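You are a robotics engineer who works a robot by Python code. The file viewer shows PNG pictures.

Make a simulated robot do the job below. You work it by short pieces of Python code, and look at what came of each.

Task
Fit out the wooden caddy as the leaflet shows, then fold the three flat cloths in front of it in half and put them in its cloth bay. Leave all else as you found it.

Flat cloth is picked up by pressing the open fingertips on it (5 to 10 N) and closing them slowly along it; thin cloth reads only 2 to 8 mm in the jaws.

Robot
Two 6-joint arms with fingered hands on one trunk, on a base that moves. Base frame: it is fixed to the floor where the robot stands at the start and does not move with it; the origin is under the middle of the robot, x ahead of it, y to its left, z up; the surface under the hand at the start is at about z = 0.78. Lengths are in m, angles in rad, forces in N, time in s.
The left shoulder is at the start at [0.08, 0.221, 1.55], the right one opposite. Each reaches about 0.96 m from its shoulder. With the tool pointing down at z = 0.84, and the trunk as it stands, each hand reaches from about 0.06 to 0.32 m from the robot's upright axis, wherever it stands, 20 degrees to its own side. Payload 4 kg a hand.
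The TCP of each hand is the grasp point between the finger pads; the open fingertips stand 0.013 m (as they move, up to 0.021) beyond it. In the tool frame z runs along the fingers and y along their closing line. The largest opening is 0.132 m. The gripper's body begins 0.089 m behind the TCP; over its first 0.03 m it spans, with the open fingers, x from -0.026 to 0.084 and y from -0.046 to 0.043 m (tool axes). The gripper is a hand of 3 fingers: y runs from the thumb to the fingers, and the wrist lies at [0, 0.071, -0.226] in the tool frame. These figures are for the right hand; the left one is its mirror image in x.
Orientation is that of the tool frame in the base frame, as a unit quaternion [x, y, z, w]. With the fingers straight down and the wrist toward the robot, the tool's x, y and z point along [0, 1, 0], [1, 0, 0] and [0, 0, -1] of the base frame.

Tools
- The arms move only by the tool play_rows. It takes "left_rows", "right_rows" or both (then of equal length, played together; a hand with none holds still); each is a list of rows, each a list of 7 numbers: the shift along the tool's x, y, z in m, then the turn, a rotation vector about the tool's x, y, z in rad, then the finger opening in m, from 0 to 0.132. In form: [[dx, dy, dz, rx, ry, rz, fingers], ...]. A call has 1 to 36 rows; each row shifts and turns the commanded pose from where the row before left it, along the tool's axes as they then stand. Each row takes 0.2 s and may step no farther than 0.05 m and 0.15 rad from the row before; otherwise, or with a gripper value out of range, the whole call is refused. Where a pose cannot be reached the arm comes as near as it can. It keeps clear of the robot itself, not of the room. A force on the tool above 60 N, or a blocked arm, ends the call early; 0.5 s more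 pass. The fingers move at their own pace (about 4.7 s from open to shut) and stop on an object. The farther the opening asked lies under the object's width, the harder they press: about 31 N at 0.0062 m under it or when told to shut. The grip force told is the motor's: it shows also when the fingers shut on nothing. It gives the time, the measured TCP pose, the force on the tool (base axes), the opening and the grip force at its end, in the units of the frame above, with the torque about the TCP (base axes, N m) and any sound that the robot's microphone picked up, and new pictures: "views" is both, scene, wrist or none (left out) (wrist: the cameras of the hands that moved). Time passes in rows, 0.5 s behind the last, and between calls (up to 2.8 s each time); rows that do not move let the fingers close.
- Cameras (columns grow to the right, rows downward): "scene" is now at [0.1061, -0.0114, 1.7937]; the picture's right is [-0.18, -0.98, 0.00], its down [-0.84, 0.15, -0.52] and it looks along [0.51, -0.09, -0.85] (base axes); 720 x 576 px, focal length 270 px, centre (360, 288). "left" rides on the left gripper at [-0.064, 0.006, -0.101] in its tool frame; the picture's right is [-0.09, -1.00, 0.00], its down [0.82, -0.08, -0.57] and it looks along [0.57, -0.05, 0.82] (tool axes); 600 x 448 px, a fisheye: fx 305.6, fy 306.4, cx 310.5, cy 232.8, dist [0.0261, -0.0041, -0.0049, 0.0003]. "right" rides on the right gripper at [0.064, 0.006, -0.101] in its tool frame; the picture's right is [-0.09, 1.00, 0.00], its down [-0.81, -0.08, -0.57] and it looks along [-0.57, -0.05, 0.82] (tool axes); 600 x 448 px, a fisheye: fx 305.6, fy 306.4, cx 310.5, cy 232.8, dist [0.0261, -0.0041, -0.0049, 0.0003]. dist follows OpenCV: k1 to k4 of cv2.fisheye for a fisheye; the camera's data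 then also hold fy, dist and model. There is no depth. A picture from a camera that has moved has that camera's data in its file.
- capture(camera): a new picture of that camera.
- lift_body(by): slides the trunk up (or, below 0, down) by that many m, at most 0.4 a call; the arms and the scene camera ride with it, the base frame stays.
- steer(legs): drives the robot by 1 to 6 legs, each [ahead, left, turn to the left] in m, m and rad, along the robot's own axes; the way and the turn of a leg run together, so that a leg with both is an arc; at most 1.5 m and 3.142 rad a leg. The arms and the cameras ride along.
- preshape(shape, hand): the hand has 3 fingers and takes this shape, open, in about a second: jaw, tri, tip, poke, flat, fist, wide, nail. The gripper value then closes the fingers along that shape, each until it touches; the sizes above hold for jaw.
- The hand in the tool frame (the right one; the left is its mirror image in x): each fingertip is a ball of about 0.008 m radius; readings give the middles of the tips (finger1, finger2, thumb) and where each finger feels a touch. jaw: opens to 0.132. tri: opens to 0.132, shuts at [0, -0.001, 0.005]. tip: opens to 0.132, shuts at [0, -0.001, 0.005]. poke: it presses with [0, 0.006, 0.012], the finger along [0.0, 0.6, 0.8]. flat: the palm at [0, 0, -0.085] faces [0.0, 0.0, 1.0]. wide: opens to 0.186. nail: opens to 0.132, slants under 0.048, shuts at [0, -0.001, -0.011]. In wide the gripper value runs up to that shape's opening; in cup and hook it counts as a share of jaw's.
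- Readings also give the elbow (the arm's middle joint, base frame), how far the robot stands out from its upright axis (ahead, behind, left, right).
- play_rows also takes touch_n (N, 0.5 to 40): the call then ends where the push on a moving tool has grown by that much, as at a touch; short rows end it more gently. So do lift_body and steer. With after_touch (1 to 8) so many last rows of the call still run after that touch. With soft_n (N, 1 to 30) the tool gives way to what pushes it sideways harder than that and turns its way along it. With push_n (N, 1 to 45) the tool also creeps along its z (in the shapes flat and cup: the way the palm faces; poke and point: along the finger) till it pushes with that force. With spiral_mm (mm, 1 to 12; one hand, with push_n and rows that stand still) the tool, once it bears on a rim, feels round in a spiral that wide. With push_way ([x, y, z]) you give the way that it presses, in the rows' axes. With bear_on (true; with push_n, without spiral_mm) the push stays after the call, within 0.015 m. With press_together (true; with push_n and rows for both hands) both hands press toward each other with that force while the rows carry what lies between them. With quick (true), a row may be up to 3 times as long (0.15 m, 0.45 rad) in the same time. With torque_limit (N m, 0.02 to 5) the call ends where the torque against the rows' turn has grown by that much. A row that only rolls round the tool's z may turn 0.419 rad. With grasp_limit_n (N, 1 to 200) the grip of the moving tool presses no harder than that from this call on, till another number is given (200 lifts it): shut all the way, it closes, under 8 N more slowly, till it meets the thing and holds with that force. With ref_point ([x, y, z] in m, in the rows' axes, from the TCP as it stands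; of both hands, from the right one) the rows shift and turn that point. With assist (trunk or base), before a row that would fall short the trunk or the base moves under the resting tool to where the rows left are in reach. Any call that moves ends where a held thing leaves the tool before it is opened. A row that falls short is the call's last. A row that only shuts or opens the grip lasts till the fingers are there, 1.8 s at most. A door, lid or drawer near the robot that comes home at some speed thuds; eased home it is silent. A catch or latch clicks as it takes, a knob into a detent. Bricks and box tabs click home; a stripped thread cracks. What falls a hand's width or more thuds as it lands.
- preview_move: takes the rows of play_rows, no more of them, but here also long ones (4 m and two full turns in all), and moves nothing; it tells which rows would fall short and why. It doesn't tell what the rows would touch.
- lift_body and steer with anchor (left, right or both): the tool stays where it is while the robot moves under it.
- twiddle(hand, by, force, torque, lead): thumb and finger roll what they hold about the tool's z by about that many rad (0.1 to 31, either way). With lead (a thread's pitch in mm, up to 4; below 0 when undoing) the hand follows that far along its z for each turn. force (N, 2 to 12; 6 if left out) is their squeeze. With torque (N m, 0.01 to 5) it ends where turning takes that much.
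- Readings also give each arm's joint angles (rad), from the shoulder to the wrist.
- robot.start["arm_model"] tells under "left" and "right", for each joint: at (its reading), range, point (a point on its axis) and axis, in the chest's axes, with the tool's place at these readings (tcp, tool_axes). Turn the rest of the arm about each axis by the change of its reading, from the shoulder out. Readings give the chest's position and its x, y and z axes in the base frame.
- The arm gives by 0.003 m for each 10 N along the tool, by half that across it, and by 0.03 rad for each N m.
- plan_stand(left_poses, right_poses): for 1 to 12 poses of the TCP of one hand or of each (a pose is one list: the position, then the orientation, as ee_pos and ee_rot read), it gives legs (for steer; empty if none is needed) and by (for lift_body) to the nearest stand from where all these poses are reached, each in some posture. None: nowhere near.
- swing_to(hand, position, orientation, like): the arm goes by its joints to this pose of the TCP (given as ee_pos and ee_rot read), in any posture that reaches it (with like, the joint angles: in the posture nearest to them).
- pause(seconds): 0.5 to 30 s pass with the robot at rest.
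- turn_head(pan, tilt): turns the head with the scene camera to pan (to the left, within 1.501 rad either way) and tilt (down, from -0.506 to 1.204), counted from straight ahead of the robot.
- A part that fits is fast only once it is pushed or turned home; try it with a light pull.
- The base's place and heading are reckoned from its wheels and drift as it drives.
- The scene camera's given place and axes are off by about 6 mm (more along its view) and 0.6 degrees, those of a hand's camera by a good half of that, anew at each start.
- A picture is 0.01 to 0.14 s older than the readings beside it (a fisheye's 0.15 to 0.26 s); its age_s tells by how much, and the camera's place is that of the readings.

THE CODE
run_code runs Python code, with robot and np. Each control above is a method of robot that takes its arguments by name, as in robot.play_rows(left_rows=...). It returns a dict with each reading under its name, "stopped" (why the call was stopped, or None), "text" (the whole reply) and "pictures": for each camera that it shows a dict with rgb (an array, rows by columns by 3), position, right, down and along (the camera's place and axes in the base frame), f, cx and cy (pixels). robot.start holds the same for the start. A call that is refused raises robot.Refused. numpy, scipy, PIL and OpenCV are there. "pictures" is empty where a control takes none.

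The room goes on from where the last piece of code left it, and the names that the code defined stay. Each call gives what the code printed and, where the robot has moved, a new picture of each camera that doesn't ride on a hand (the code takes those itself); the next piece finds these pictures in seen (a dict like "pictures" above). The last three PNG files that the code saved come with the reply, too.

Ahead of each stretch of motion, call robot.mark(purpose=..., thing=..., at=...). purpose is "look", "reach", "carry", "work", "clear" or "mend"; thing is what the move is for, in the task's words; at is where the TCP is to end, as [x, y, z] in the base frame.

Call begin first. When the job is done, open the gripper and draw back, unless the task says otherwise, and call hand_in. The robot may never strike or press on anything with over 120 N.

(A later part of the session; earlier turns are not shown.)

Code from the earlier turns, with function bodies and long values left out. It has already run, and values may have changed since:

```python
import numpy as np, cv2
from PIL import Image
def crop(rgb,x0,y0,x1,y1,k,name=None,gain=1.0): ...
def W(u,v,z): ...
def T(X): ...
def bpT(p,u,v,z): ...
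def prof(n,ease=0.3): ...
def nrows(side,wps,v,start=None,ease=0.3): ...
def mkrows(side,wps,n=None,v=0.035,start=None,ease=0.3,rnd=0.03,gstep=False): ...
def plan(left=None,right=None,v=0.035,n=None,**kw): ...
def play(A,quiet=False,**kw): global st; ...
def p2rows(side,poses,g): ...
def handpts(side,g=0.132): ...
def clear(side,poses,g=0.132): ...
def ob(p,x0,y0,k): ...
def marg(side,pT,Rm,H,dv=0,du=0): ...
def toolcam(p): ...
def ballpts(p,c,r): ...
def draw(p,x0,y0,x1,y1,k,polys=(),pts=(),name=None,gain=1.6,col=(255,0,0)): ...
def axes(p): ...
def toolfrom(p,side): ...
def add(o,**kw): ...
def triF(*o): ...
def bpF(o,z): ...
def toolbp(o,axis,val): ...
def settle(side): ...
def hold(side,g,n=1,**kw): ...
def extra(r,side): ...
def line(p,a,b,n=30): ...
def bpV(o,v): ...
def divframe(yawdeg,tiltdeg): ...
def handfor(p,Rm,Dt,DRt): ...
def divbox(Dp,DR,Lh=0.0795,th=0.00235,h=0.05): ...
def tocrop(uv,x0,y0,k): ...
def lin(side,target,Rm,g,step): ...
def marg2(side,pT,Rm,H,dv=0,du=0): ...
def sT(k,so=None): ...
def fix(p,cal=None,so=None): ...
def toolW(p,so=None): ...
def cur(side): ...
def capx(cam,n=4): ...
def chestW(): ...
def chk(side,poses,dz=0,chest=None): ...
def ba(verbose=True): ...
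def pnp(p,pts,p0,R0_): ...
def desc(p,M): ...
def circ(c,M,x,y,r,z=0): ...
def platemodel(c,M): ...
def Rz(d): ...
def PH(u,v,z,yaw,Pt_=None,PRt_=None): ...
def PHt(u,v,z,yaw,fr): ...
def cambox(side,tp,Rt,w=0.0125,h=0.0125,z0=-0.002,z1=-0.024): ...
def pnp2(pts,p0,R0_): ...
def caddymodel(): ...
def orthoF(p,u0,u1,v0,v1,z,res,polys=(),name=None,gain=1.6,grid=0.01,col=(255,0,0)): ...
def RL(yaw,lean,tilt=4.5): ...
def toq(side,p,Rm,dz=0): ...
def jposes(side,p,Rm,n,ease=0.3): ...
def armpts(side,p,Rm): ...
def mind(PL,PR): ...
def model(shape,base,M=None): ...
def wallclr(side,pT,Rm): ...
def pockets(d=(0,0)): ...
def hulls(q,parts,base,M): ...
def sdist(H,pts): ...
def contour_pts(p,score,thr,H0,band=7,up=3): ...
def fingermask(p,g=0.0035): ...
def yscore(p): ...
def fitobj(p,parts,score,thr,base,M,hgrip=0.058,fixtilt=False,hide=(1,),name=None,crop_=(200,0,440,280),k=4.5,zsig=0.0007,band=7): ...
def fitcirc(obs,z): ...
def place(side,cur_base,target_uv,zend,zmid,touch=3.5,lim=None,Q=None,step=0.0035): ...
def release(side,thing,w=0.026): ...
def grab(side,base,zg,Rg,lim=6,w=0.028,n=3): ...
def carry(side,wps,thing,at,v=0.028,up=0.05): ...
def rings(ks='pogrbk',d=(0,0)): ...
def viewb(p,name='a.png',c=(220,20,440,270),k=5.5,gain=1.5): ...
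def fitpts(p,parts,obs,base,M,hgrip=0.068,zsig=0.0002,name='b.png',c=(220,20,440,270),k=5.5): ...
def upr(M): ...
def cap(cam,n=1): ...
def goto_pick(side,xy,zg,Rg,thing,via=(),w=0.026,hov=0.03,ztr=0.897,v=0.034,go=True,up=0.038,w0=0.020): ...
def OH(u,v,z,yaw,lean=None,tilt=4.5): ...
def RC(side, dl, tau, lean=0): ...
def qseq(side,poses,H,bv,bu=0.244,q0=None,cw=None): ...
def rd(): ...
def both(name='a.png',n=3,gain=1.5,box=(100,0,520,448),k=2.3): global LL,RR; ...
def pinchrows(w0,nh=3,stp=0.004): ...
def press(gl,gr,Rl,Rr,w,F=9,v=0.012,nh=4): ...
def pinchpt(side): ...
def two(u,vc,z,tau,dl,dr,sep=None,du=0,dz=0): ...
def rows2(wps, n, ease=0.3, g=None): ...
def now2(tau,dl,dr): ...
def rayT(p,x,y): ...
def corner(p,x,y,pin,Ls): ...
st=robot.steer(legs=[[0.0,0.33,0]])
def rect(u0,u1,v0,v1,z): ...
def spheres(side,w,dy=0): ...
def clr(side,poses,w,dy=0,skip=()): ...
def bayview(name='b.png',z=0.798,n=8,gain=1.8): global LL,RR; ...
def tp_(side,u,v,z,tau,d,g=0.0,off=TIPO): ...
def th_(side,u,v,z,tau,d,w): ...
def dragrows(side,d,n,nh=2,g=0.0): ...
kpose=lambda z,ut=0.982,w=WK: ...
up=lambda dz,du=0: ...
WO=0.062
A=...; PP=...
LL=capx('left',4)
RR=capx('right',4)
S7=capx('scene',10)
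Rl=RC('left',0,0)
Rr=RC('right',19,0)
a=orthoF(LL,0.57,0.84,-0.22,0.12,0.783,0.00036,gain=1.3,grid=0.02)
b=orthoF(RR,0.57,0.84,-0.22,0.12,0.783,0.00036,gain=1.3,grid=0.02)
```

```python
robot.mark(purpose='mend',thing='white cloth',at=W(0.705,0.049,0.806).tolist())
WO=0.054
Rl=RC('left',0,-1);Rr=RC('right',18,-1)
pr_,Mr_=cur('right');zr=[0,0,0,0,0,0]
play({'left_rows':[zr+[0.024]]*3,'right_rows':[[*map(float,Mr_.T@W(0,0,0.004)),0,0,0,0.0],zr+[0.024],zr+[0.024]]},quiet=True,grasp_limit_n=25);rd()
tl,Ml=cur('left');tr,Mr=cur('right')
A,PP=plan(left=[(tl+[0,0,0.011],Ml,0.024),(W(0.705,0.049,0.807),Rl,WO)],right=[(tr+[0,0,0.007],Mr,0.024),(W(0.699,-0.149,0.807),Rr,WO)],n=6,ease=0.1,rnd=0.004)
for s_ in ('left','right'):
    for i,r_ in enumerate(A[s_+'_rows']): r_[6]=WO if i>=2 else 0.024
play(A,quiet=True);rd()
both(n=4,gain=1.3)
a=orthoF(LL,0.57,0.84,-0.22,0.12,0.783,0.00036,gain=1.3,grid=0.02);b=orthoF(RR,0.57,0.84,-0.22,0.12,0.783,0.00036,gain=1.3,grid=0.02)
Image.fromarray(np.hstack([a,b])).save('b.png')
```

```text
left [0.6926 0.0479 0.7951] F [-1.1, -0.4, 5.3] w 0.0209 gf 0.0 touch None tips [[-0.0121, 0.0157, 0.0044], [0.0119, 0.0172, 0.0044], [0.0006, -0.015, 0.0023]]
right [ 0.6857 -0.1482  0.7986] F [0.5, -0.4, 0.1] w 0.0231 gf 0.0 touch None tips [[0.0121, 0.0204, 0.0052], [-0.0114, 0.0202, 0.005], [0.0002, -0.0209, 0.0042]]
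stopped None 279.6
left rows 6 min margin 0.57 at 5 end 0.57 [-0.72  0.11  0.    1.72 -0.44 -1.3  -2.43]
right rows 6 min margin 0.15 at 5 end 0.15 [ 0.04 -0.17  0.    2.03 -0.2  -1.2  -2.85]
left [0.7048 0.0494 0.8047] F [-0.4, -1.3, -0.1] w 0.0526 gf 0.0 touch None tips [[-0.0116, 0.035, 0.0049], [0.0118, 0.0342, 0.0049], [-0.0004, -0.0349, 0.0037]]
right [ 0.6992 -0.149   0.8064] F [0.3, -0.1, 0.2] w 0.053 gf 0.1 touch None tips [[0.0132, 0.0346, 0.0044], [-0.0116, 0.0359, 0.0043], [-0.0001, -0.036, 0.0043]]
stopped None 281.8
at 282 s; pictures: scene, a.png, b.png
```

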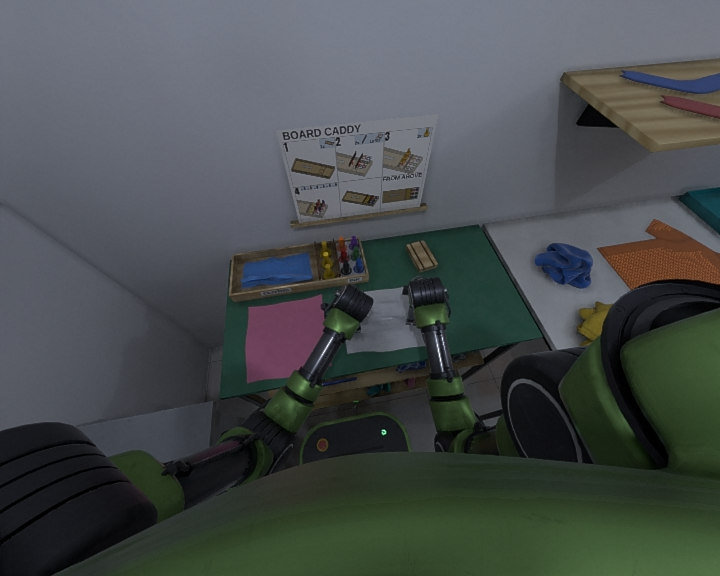

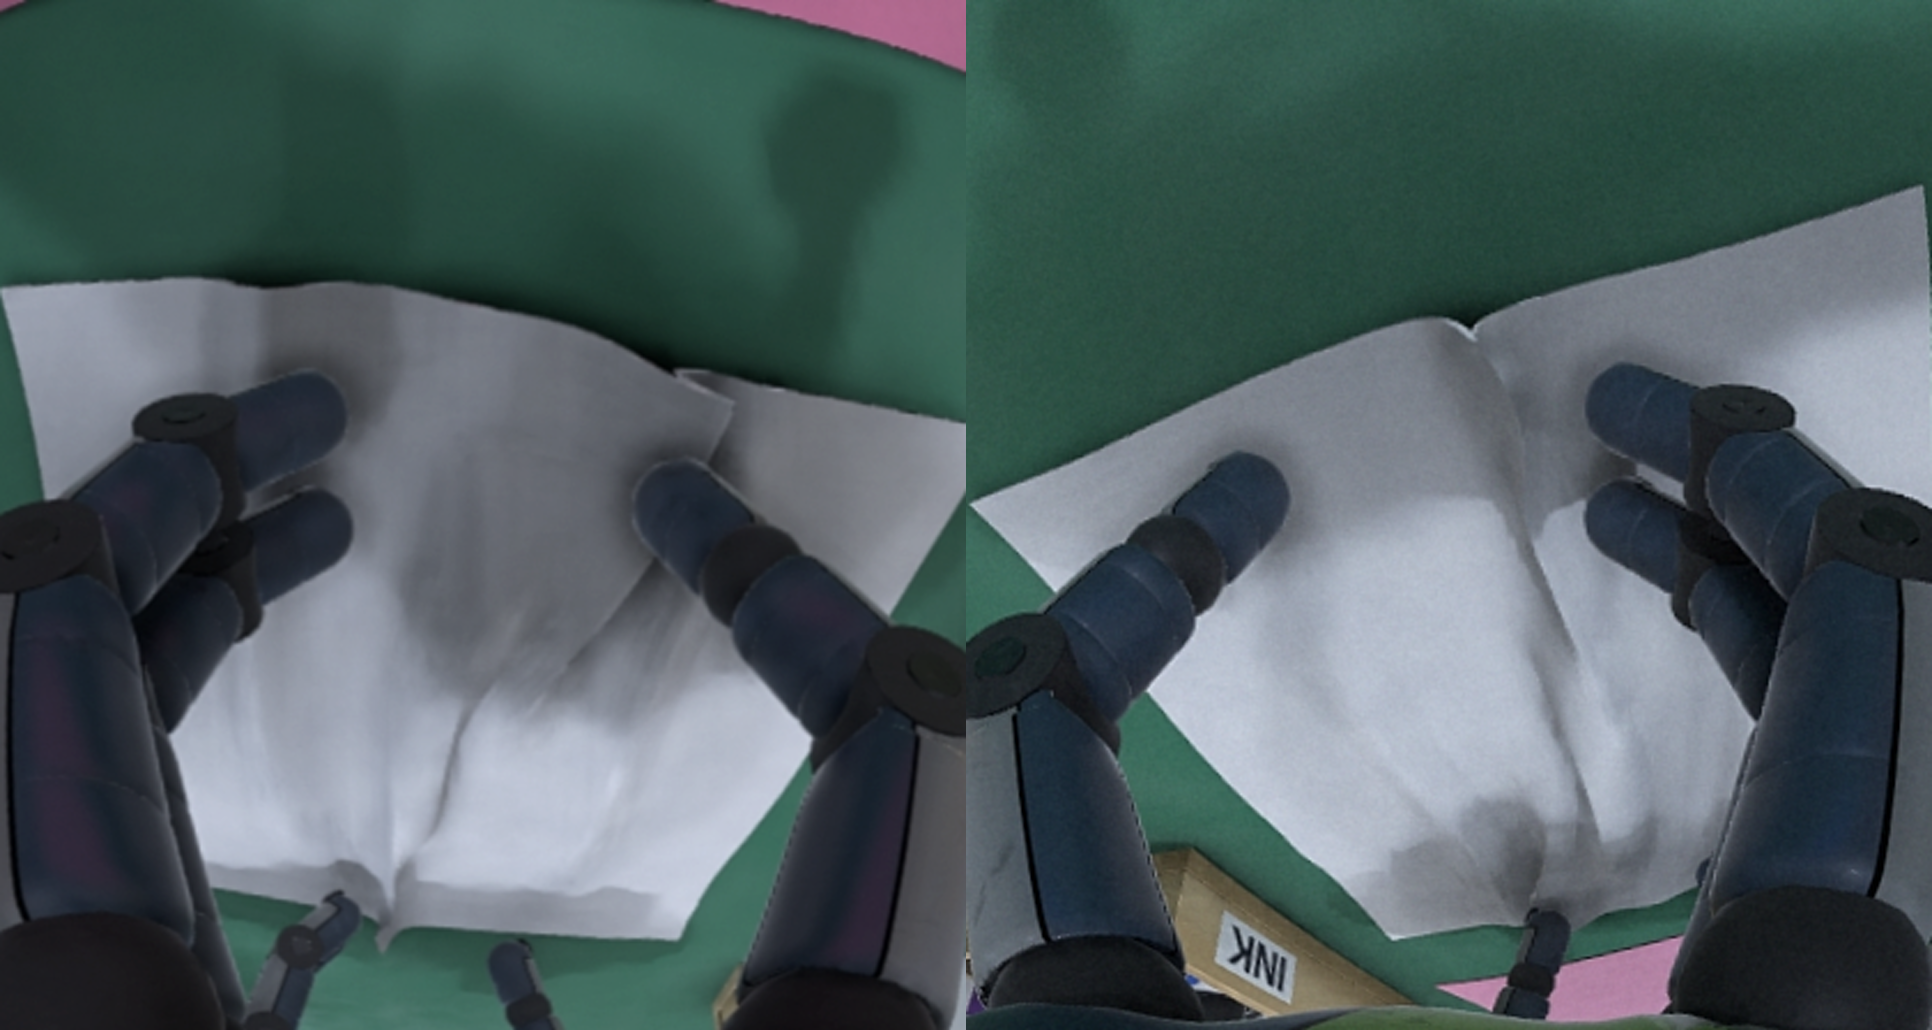

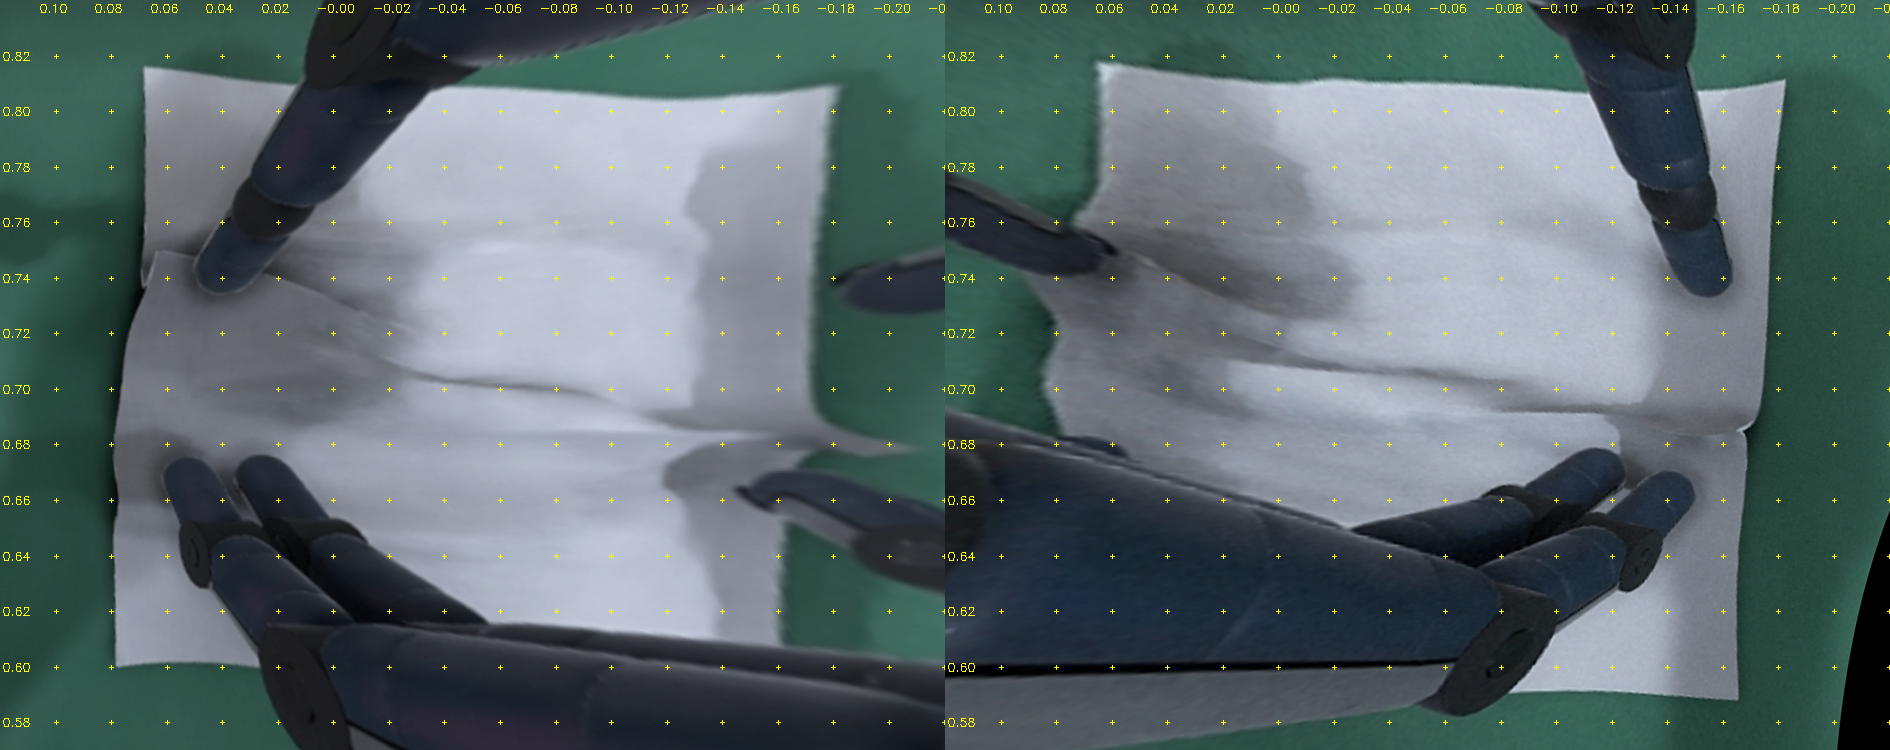

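```python
WL_=0.058
FO=np.array([0,WL_/2+0.008,0.0047])
fp=lambda u,z,tau:tp_('left',u,0.049,z,tau,0,WL_,FO)
A,PP=plan(left=[fp(0.686,0.80,12),fp(0.688,0.7915,12)],right=[(W(0.699,-0.149,0.7968),Rr,WO)],n=4,ease=0.2,rnd=0.004)
for r_ in A['left_rows']: r_[6]=WL_
play(A,quiet=True)
rl=dragrows('left',(-0.033,0,0),7,nh=3,g=WL_)
play({'left_rows':rl,'right_rows':[[0,0,0,0,0,0,WO]]*len(rl)},quiet=True,push_n=6);rd()
both(n=4,gain=1.3)
a=orthoF(LL,0.55,0.84,-0.22,0.12,0.783,0.00036,gain=1.3,grid=0.02);b=orthoF(RR,0.55,0.84,-0.22,0.12,0.783,0.00036,gain=1.3,grid=0.02)
Image.fromarray(np.hstack([a,b])).save('b.png')
```

```text
left rows 4 min margin 0.6 at 0 end 0.71 [-0.77  0.04  0.    1.73 -0.65 -1.12 -2.29]
right rows 4 min margin 0.16 at 0 end 0.16 [ 0.04 -0.18  0.    2.   -0.2  -1.17 -2.84]
left [0.6949 0.0477 0.8021] F [9.4, -0.2, 11.0] w 0.0563 gf 0.1 touch None tips [[-0.012, 0.0352, 0.0045], [0.0121, 0.0357, 0.0054], [-0.0002, -0.0389, 0.0039]]
right [ 0.6992 -0.1491  0.7951] F [-1.3, 0.5, 5.6] w 0.0539 gf 0.1 touch None tips [[0.0132, 0.0346, 0.0044], [-0.0116, 0.0359, 0.0043], [-0.0001, -0.036, 0.0043]]
stopped None 285.8
at 286 s; pictures: scene, a.png, b.png
```

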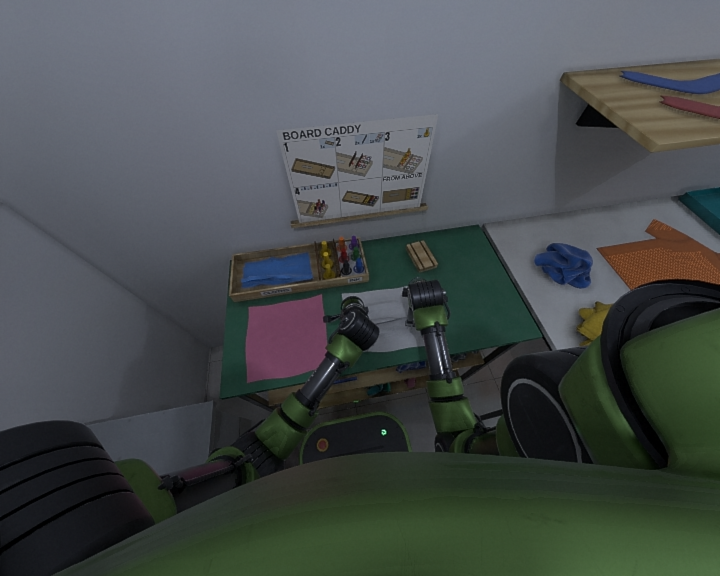

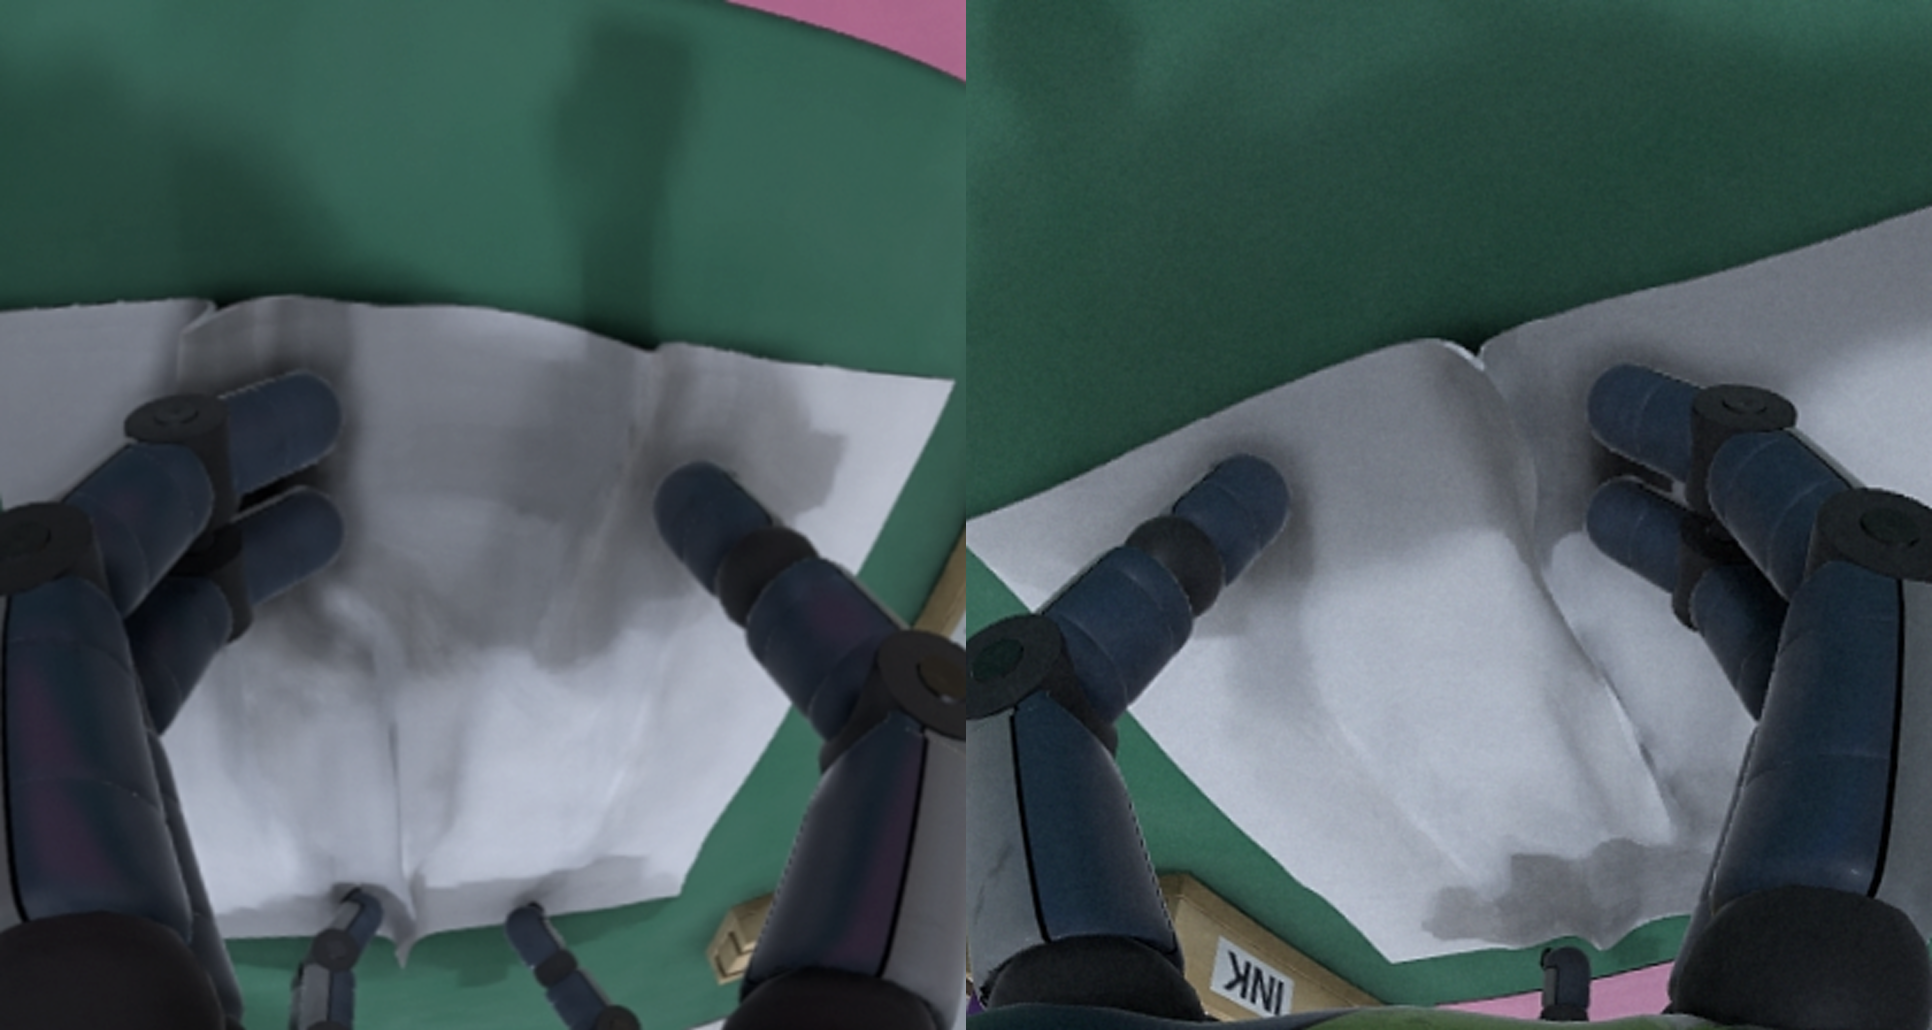

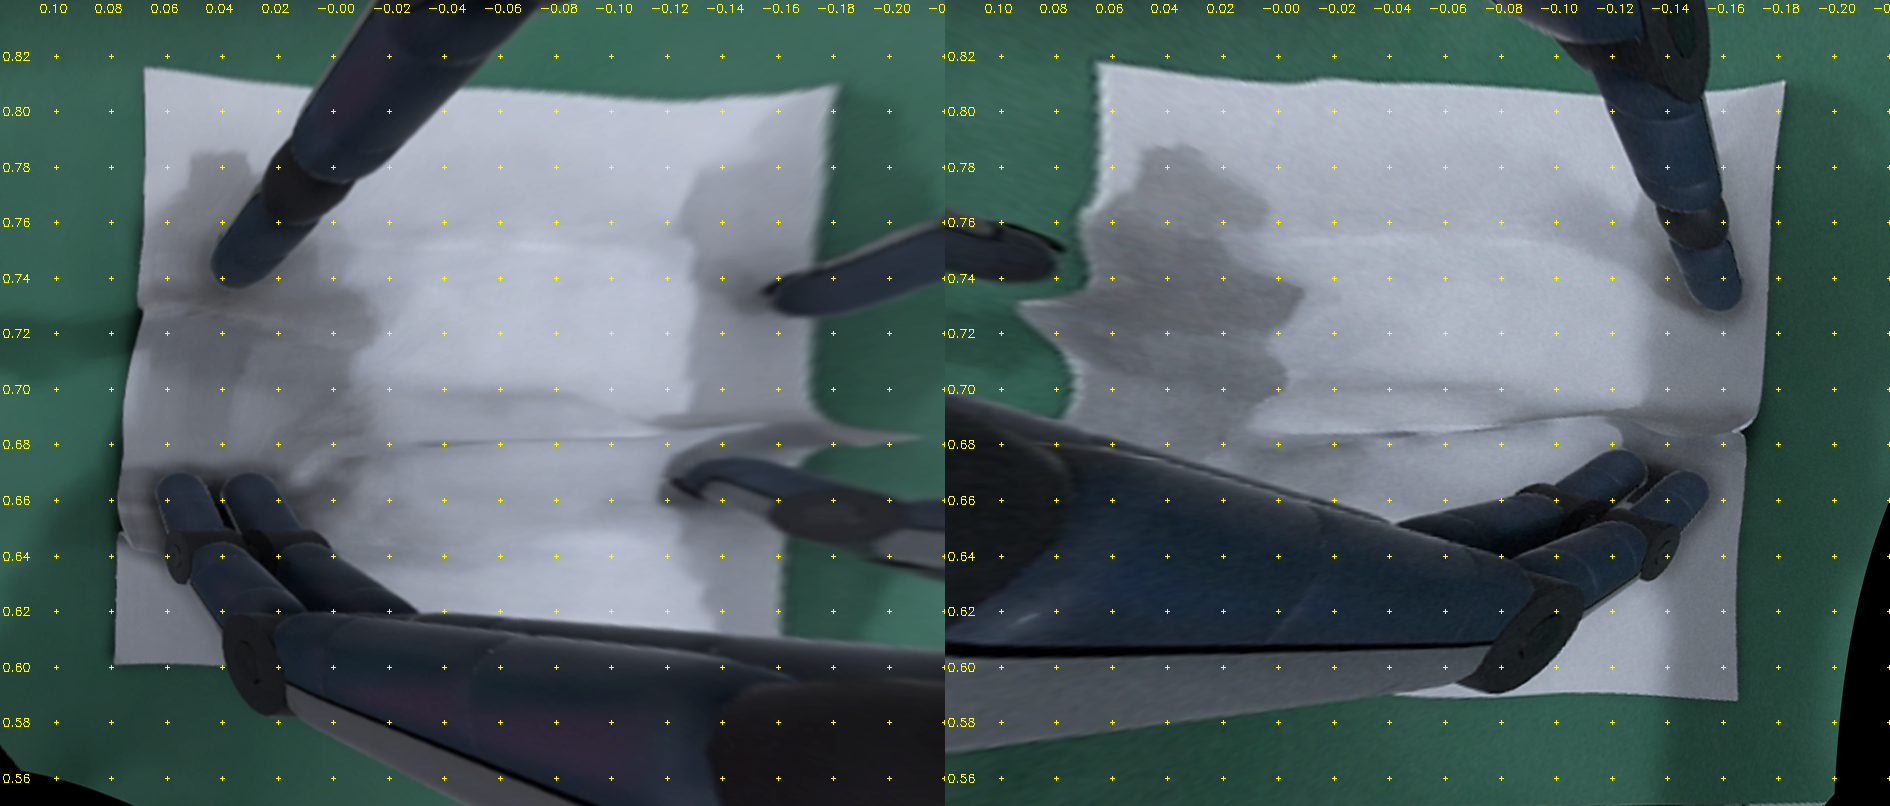

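```python
WL2=0.050
tl,Ml=cur('left')
A,PP=plan(left=[(W(0.6955,0.048,0.805),RC('left',0,5),WL2),(W(0.6945,0.048,0.7975),Rl,WL2)],n=4,ease=0.2,rnd=0.003)
for r_ in A['left_rows']: r_[6]=WL2
robot.mark(purpose='reach',thing='white cloth',at=W(0.6945,0.048,0.796).tolist())
play(A,quiet=True)
play({'left_rows':[[0,0,0,0,0,0,WL2]]*3,'right_rows':[[0,0,0,0,0,0,WO]]*3},quiet=True,push_n=8);rd()
if min(st['left_force'][2],st['right_force'][2])>5:
    rows=[[0,0,0,0,0,0,0.0]]*2
    play({'left_rows':rows,'right_rows':rows},quiet=True,grasp_limit_n=26);rd();print(st.get('left_mean force'),st.get('right_mean force'))
both(n=1,gain=1.3);both(n=4,gain=1.3)
a=orthoF(LL,0.57,0.84,-0.22,0.12,0.783,0.00036,gain=1.3,grid=0.02);b=orthoF(RR,0.57,0.84,-0.22,0.12,0.783,0.00036,gain=1.3,grid=0.02)
Image.fromarray(np.hstack([a,b])).save('b.png')
```

```text
left rows 4 min margin 0.6 at 3 end 0.6 [-0.74  0.09  0.    1.72 -0.45 -1.29 -2.4 ]
left [0.6925 0.0488 0.7953] F [2.0, -0.5, 9.1] w 0.0345 gf 1.2 touch None tips [[-0.0121, 0.0247, 0.0048], [0.0123, 0.024, 0.0049], [0.0, -0.0241, 0.0028]]
right [ 0.6987 -0.149   0.7951] F [-1.6, 0.5, 6.9] w 0.0541 gf 0.1 touch None tips [[0.0132, 0.0346, 0.0044], [-0.0116, 0.0359, 0.0043], [-0.0001, -0.036, 0.0043]]
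stopped None 288.6
left [0.691  0.0488 0.7934] F [-0.1, -1.2, 5.8] w 0.0119 gf 26.1 touch None tips [[-0.0118, 0.0089, 0.0028], [0.0121, 0.0093, 0.0037], [-0.0002, -0.0052, -0.001]]
right [ 0.6986 -0.1489  0.794 ] F [-0.9, 1.0, 5.3] w 0.0103 gf 25.7 touch None tips [[0.0128, -0.0057, 0.0013], [-0.0124, -0.0031, 0.0013], [-0.0002, -0.0191, 0.0017]]
stopped None 292.1
[0.21, -1.09, 5.25] [0.08, 0.31, 6.22]
at 292 s; pictures: scene, a.png, b.png
```

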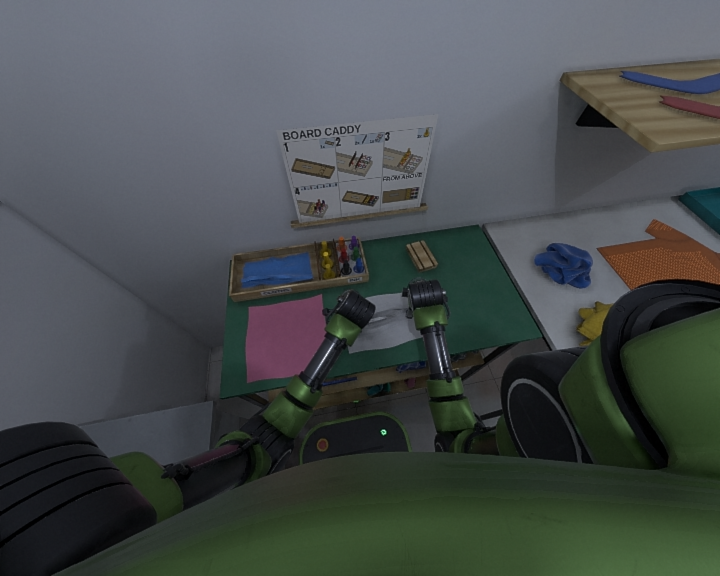

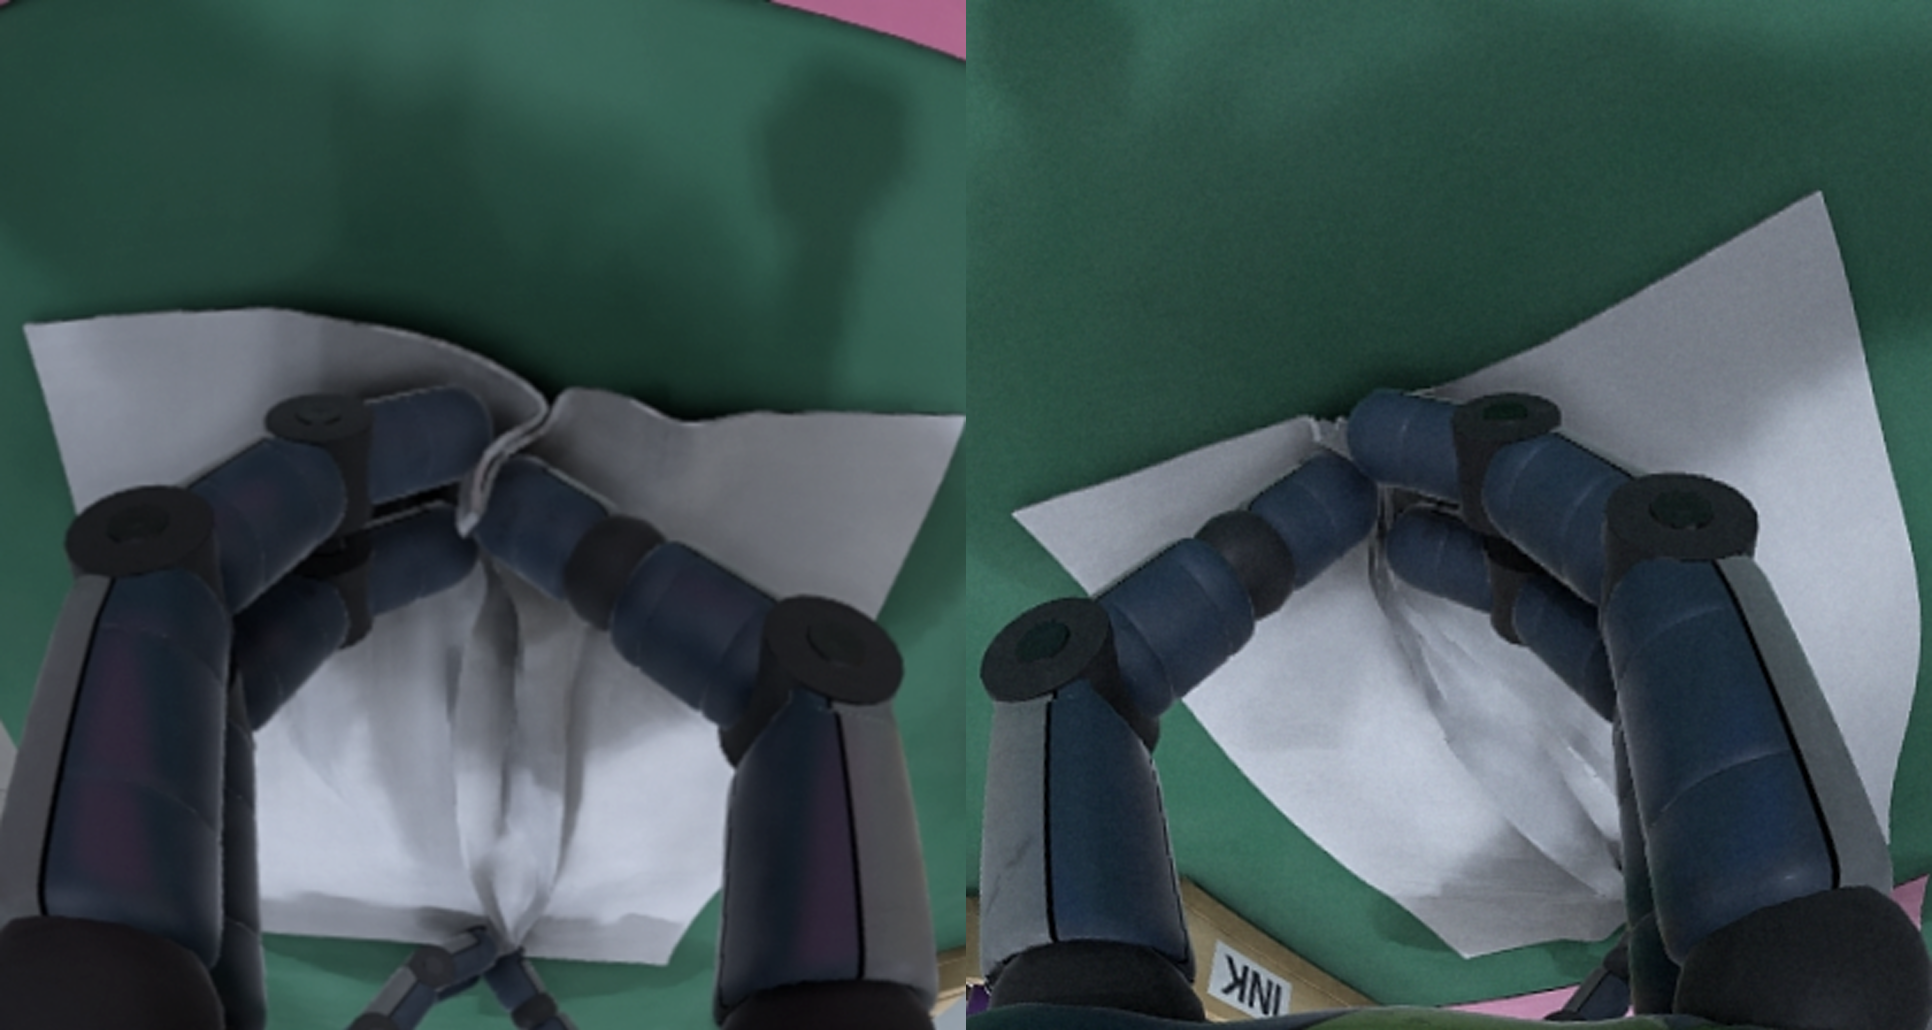

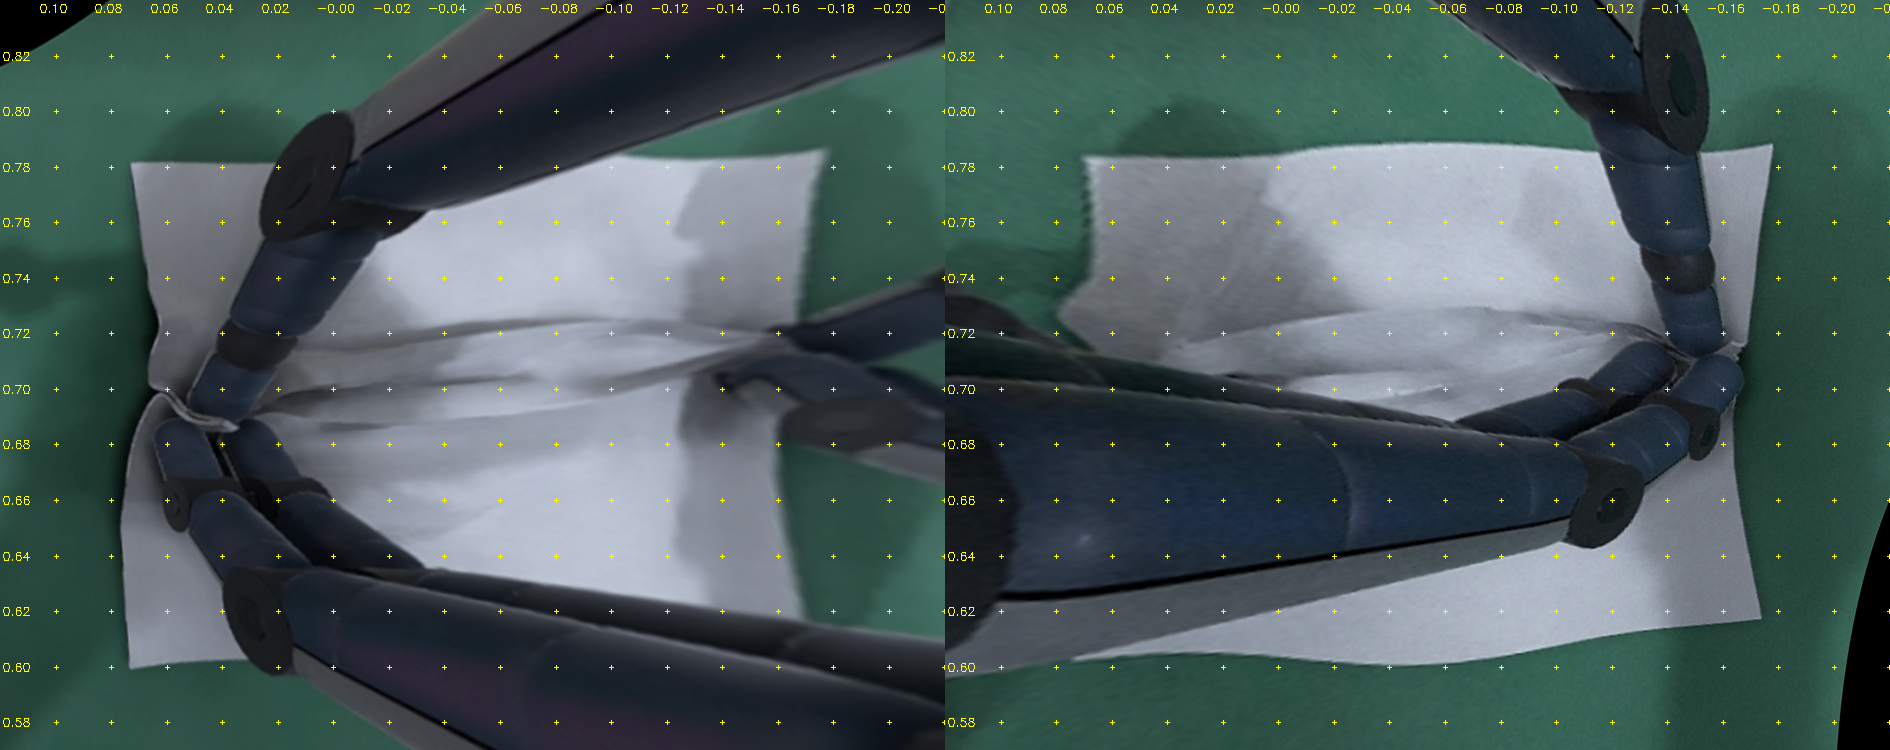

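```python
PO={s_:pinchpt(s_) for s_ in ('left','right')}
P0={s_:cur(s_)[0]+cur(s_)[1]@PO[s_] for s_ in PO};print({k:T(v).round(4) for k,v in P0.items()},PO)
SEP=np.linalg.norm(P0['left']-P0['right'])-0.001;print(SEP)
w0=now2(-1,0,18);w1=list(w0);w1[2]=0.87;w1[3]=4;w1[5]=19
w2=[0.72,w0[1]+0.05,0.945,16,6,17,SEP,0,0]
A,PP=rows2([w0,w1,w2],10)
robot.mark(purpose='work',thing='white cloth',at=PP['left'][-1][0].tolist())
play(A,quiet=True);rd();both(gain=1.4,box=(60,0,560,448),k=1.95)
```

```text
{'left': array([0.689 , 0.0488, 0.7923]), 'right': array([ 0.7098, -0.1525,  0.7923])} {'left': array([-0.000025,  0.00195 ,  0.001125]), 'right': array([ 0.     , -0.01175,  0.0015 ])}
0.20145444831603587
left start err 0.0 margin 0.43 at 9 dq 0.06 step 0.022 0.054 end q [-0.71  0.05  0.    2.13 -0.64 -1.41 -2.48] wall 0.2528
right start err 0.0 margin 0.16 at 2 dq 0.06 step 0.021 0.049 end q [-0.14 -0.2   0.    2.39 -0.33 -1.26 -2.72] wall 0.2582
left [0.7219 0.0997 0.9443] F [0.0, -1.1, -1.7] w 0.0117 gf 25.9 touch None tips [[-0.0118, 0.0078, 0.0034], [0.0121, 0.0093, 0.0037], [-0.0002, -0.0052, -0.001]]
right [ 0.7096 -0.0986  0.9414] F [-0.6, -0.5, 1.0] w 0.0086 gf 25.7 touch None tips [[0.0117, -0.0069, 0.0023], [-0.0121, -0.0037, 0.0018], [-0.0001, -0.0178, 0.0006]]
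stopped None 294.8
at 295 s; pictures: scene, a.png
```

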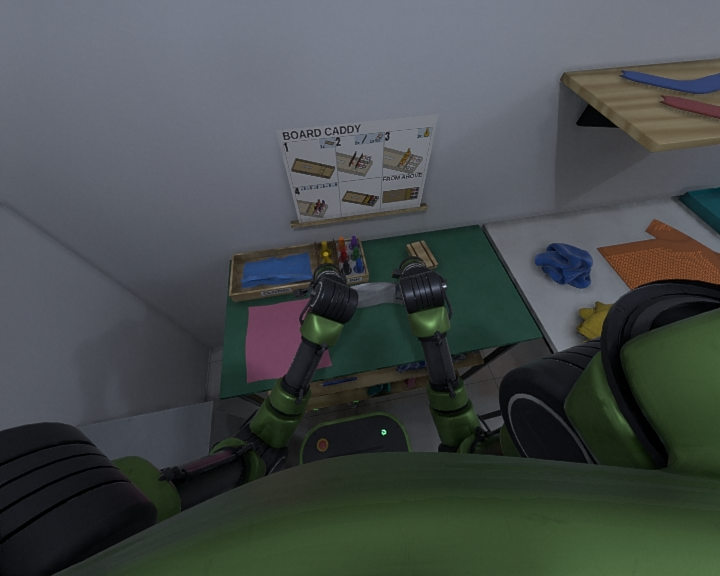

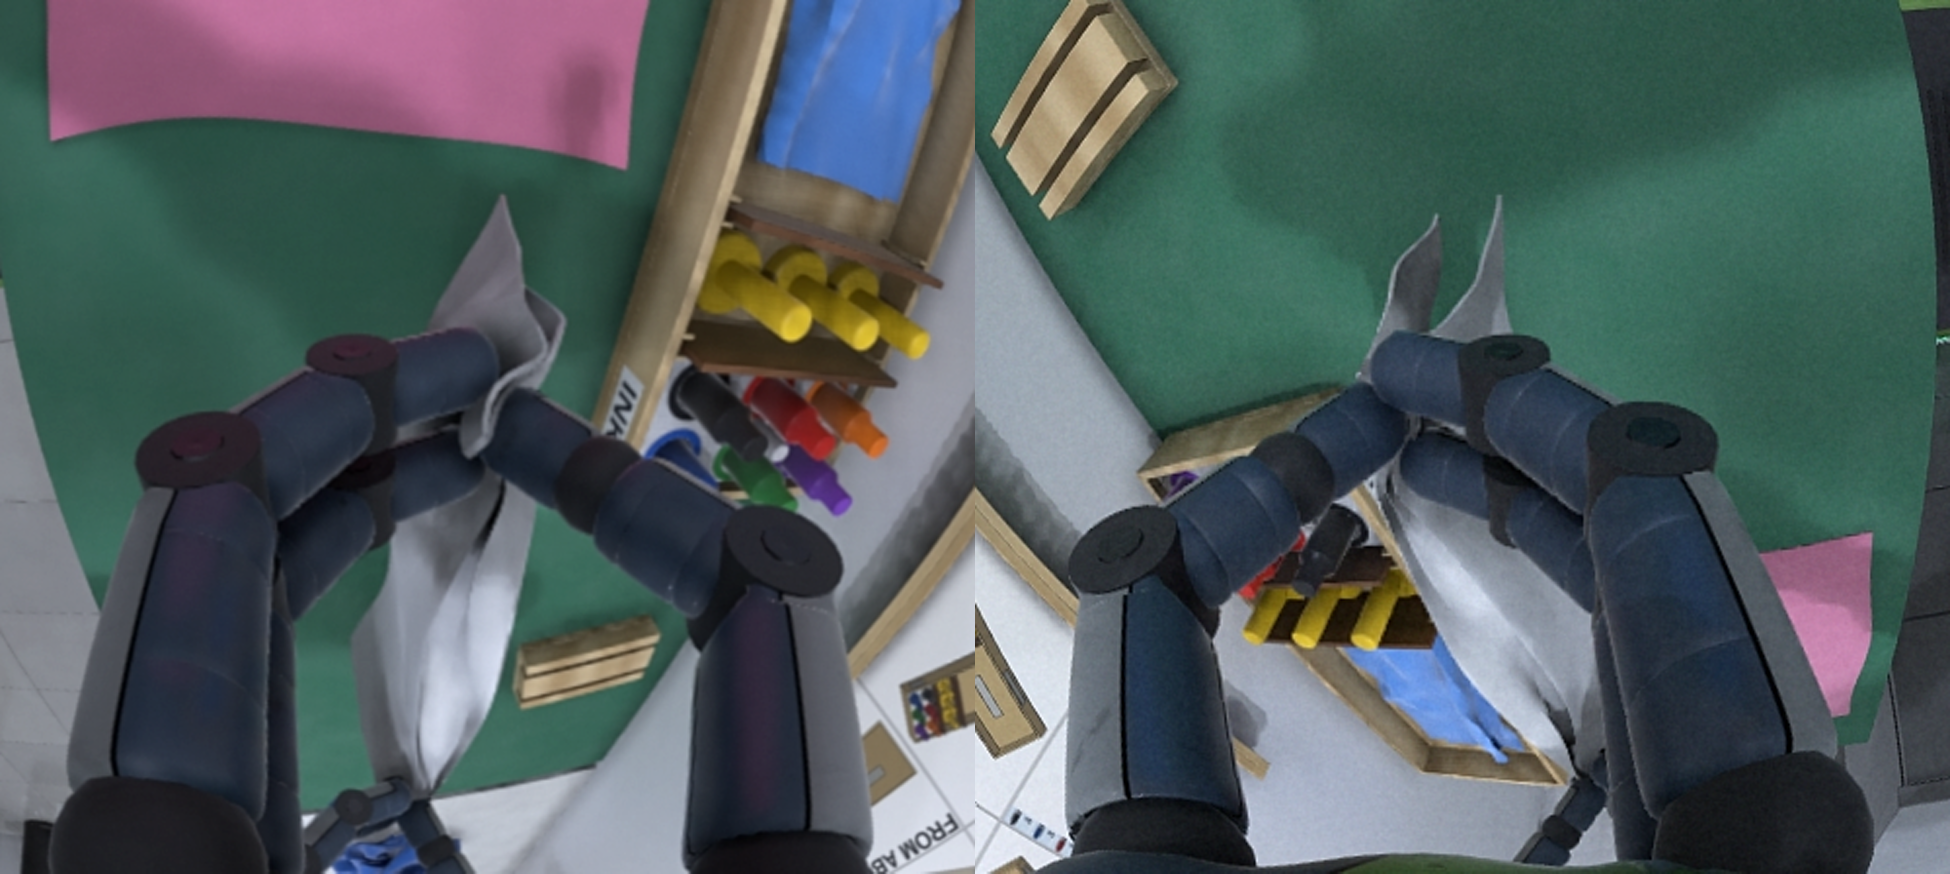

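```python
def corners(lst,k=1.95):
    pin={s_:T(cur(s_)[0]+cur(s_)[1]@PO[s_]) for s_ in PO};print({a:b.round(3) for a,b in pin.items()})
    for nm,X,Y,L_ in lst:
        s_='left' if X<975 else 'right';p=LL if X<975 else RR
        print(nm,corner(p,60+(X%975)/k,Y/k,pin[s_],[L_,L_+0.008]))
corners([('Ln',502,195,0.095),('Rn',1500,196,0.095),('Rf',1437,213,0.078)])
VC=0.281
w0=now2(16,6,17)
A,PP=rows2([w0,[0.765,0.21,0.948,24,20,15,SEP,0,0],[0.86,VC,0.946,31,24,14,SEP,0,0],[0.965,VC,0.926,36,22,14,SEP,0,0]],16)
print([clr(s_,PP[s_],0.0,PO[s_][1])[:2] for s_ in PP],mind(PP['left'],PP['right']).min())
pv=robot.preview_move(**A)['text'];print(pv[:60])
ok=min(clr(s_,PP[s_],0.0,PO[s_][1])[0][1][0] for s_ in PP)>0.008
if pv.startswith('every row') and ok:
    robot.mark(purpose='carry',thing='white cloth',at=two(0.92,VC,0.83,30,20,12)['left'][0].tolist())
    play(A,quiet=True);rd();both(gain=1.5,box=(60,0,560,448),k=1.95)
    S5=capx('scene',6);crop(S5['rgb'],210,200,390,320,8,'c.png',1.8)
```

```text
{'left': array([0.72 , 0.099, 0.943]), 'right': array([ 0.721, -0.102,  0.943])}
Ln [[0.024, 0.028, -0.087], [0.027, 0.027, -0.096]]
Rn [[-0.01, -0.018, -0.093], [-0.007, -0.016, -0.101]]
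Rf [[0.005, -0.023, -0.074], [0.008, -0.021, -0.083]]
left start err 0.0 margin 0.29 at 6 dq 0.1 step 0.035 0.046 end q [ 0.06  0.24  0.    1.67 -0.3  -0.63 -2.61] wall 0.0518
right start err 0.0001 margin 0.19 at 0 dq 0.12 step 0.035 0.037 end q [-0.61  0.47  0.    1.3  -1.07 -0.9  -1.91] wall 0.034
[[('wall', (0.0565, 15)), ('left', (0.0872, 15))], [('ledge', (0.0298, 15)), ('leaf', (0.0378, 15))]] 0.16
every row is in reach
left fingertips at the last pose, as n
left [0.9024 0.3831 0.9385] F [-0.1, -0.6, -3.6] w 0.0112 gf 26.0 touch None tips [[-0.0118, 0.0078, 0.0034], [0.0121, 0.0093, 0.0037], [-0.0002, -0.0052, -0.001]]
right [0.8929 0.1842 0.9323] F [-1.5, -0.4, 1.7] w 0.0 gf 0.1 touch None tips [[0.012, 0.0043, 0.0051], [-0.0121, 0.0036, 0.0047], [-0.0004, -0.0132, 0.004]]
stopped stopped in row 13 (right hand): the held thing left the tool; the commanded pose is now the measured one 298.4
at 300 s; pictures: scene, a.png, c.png
```

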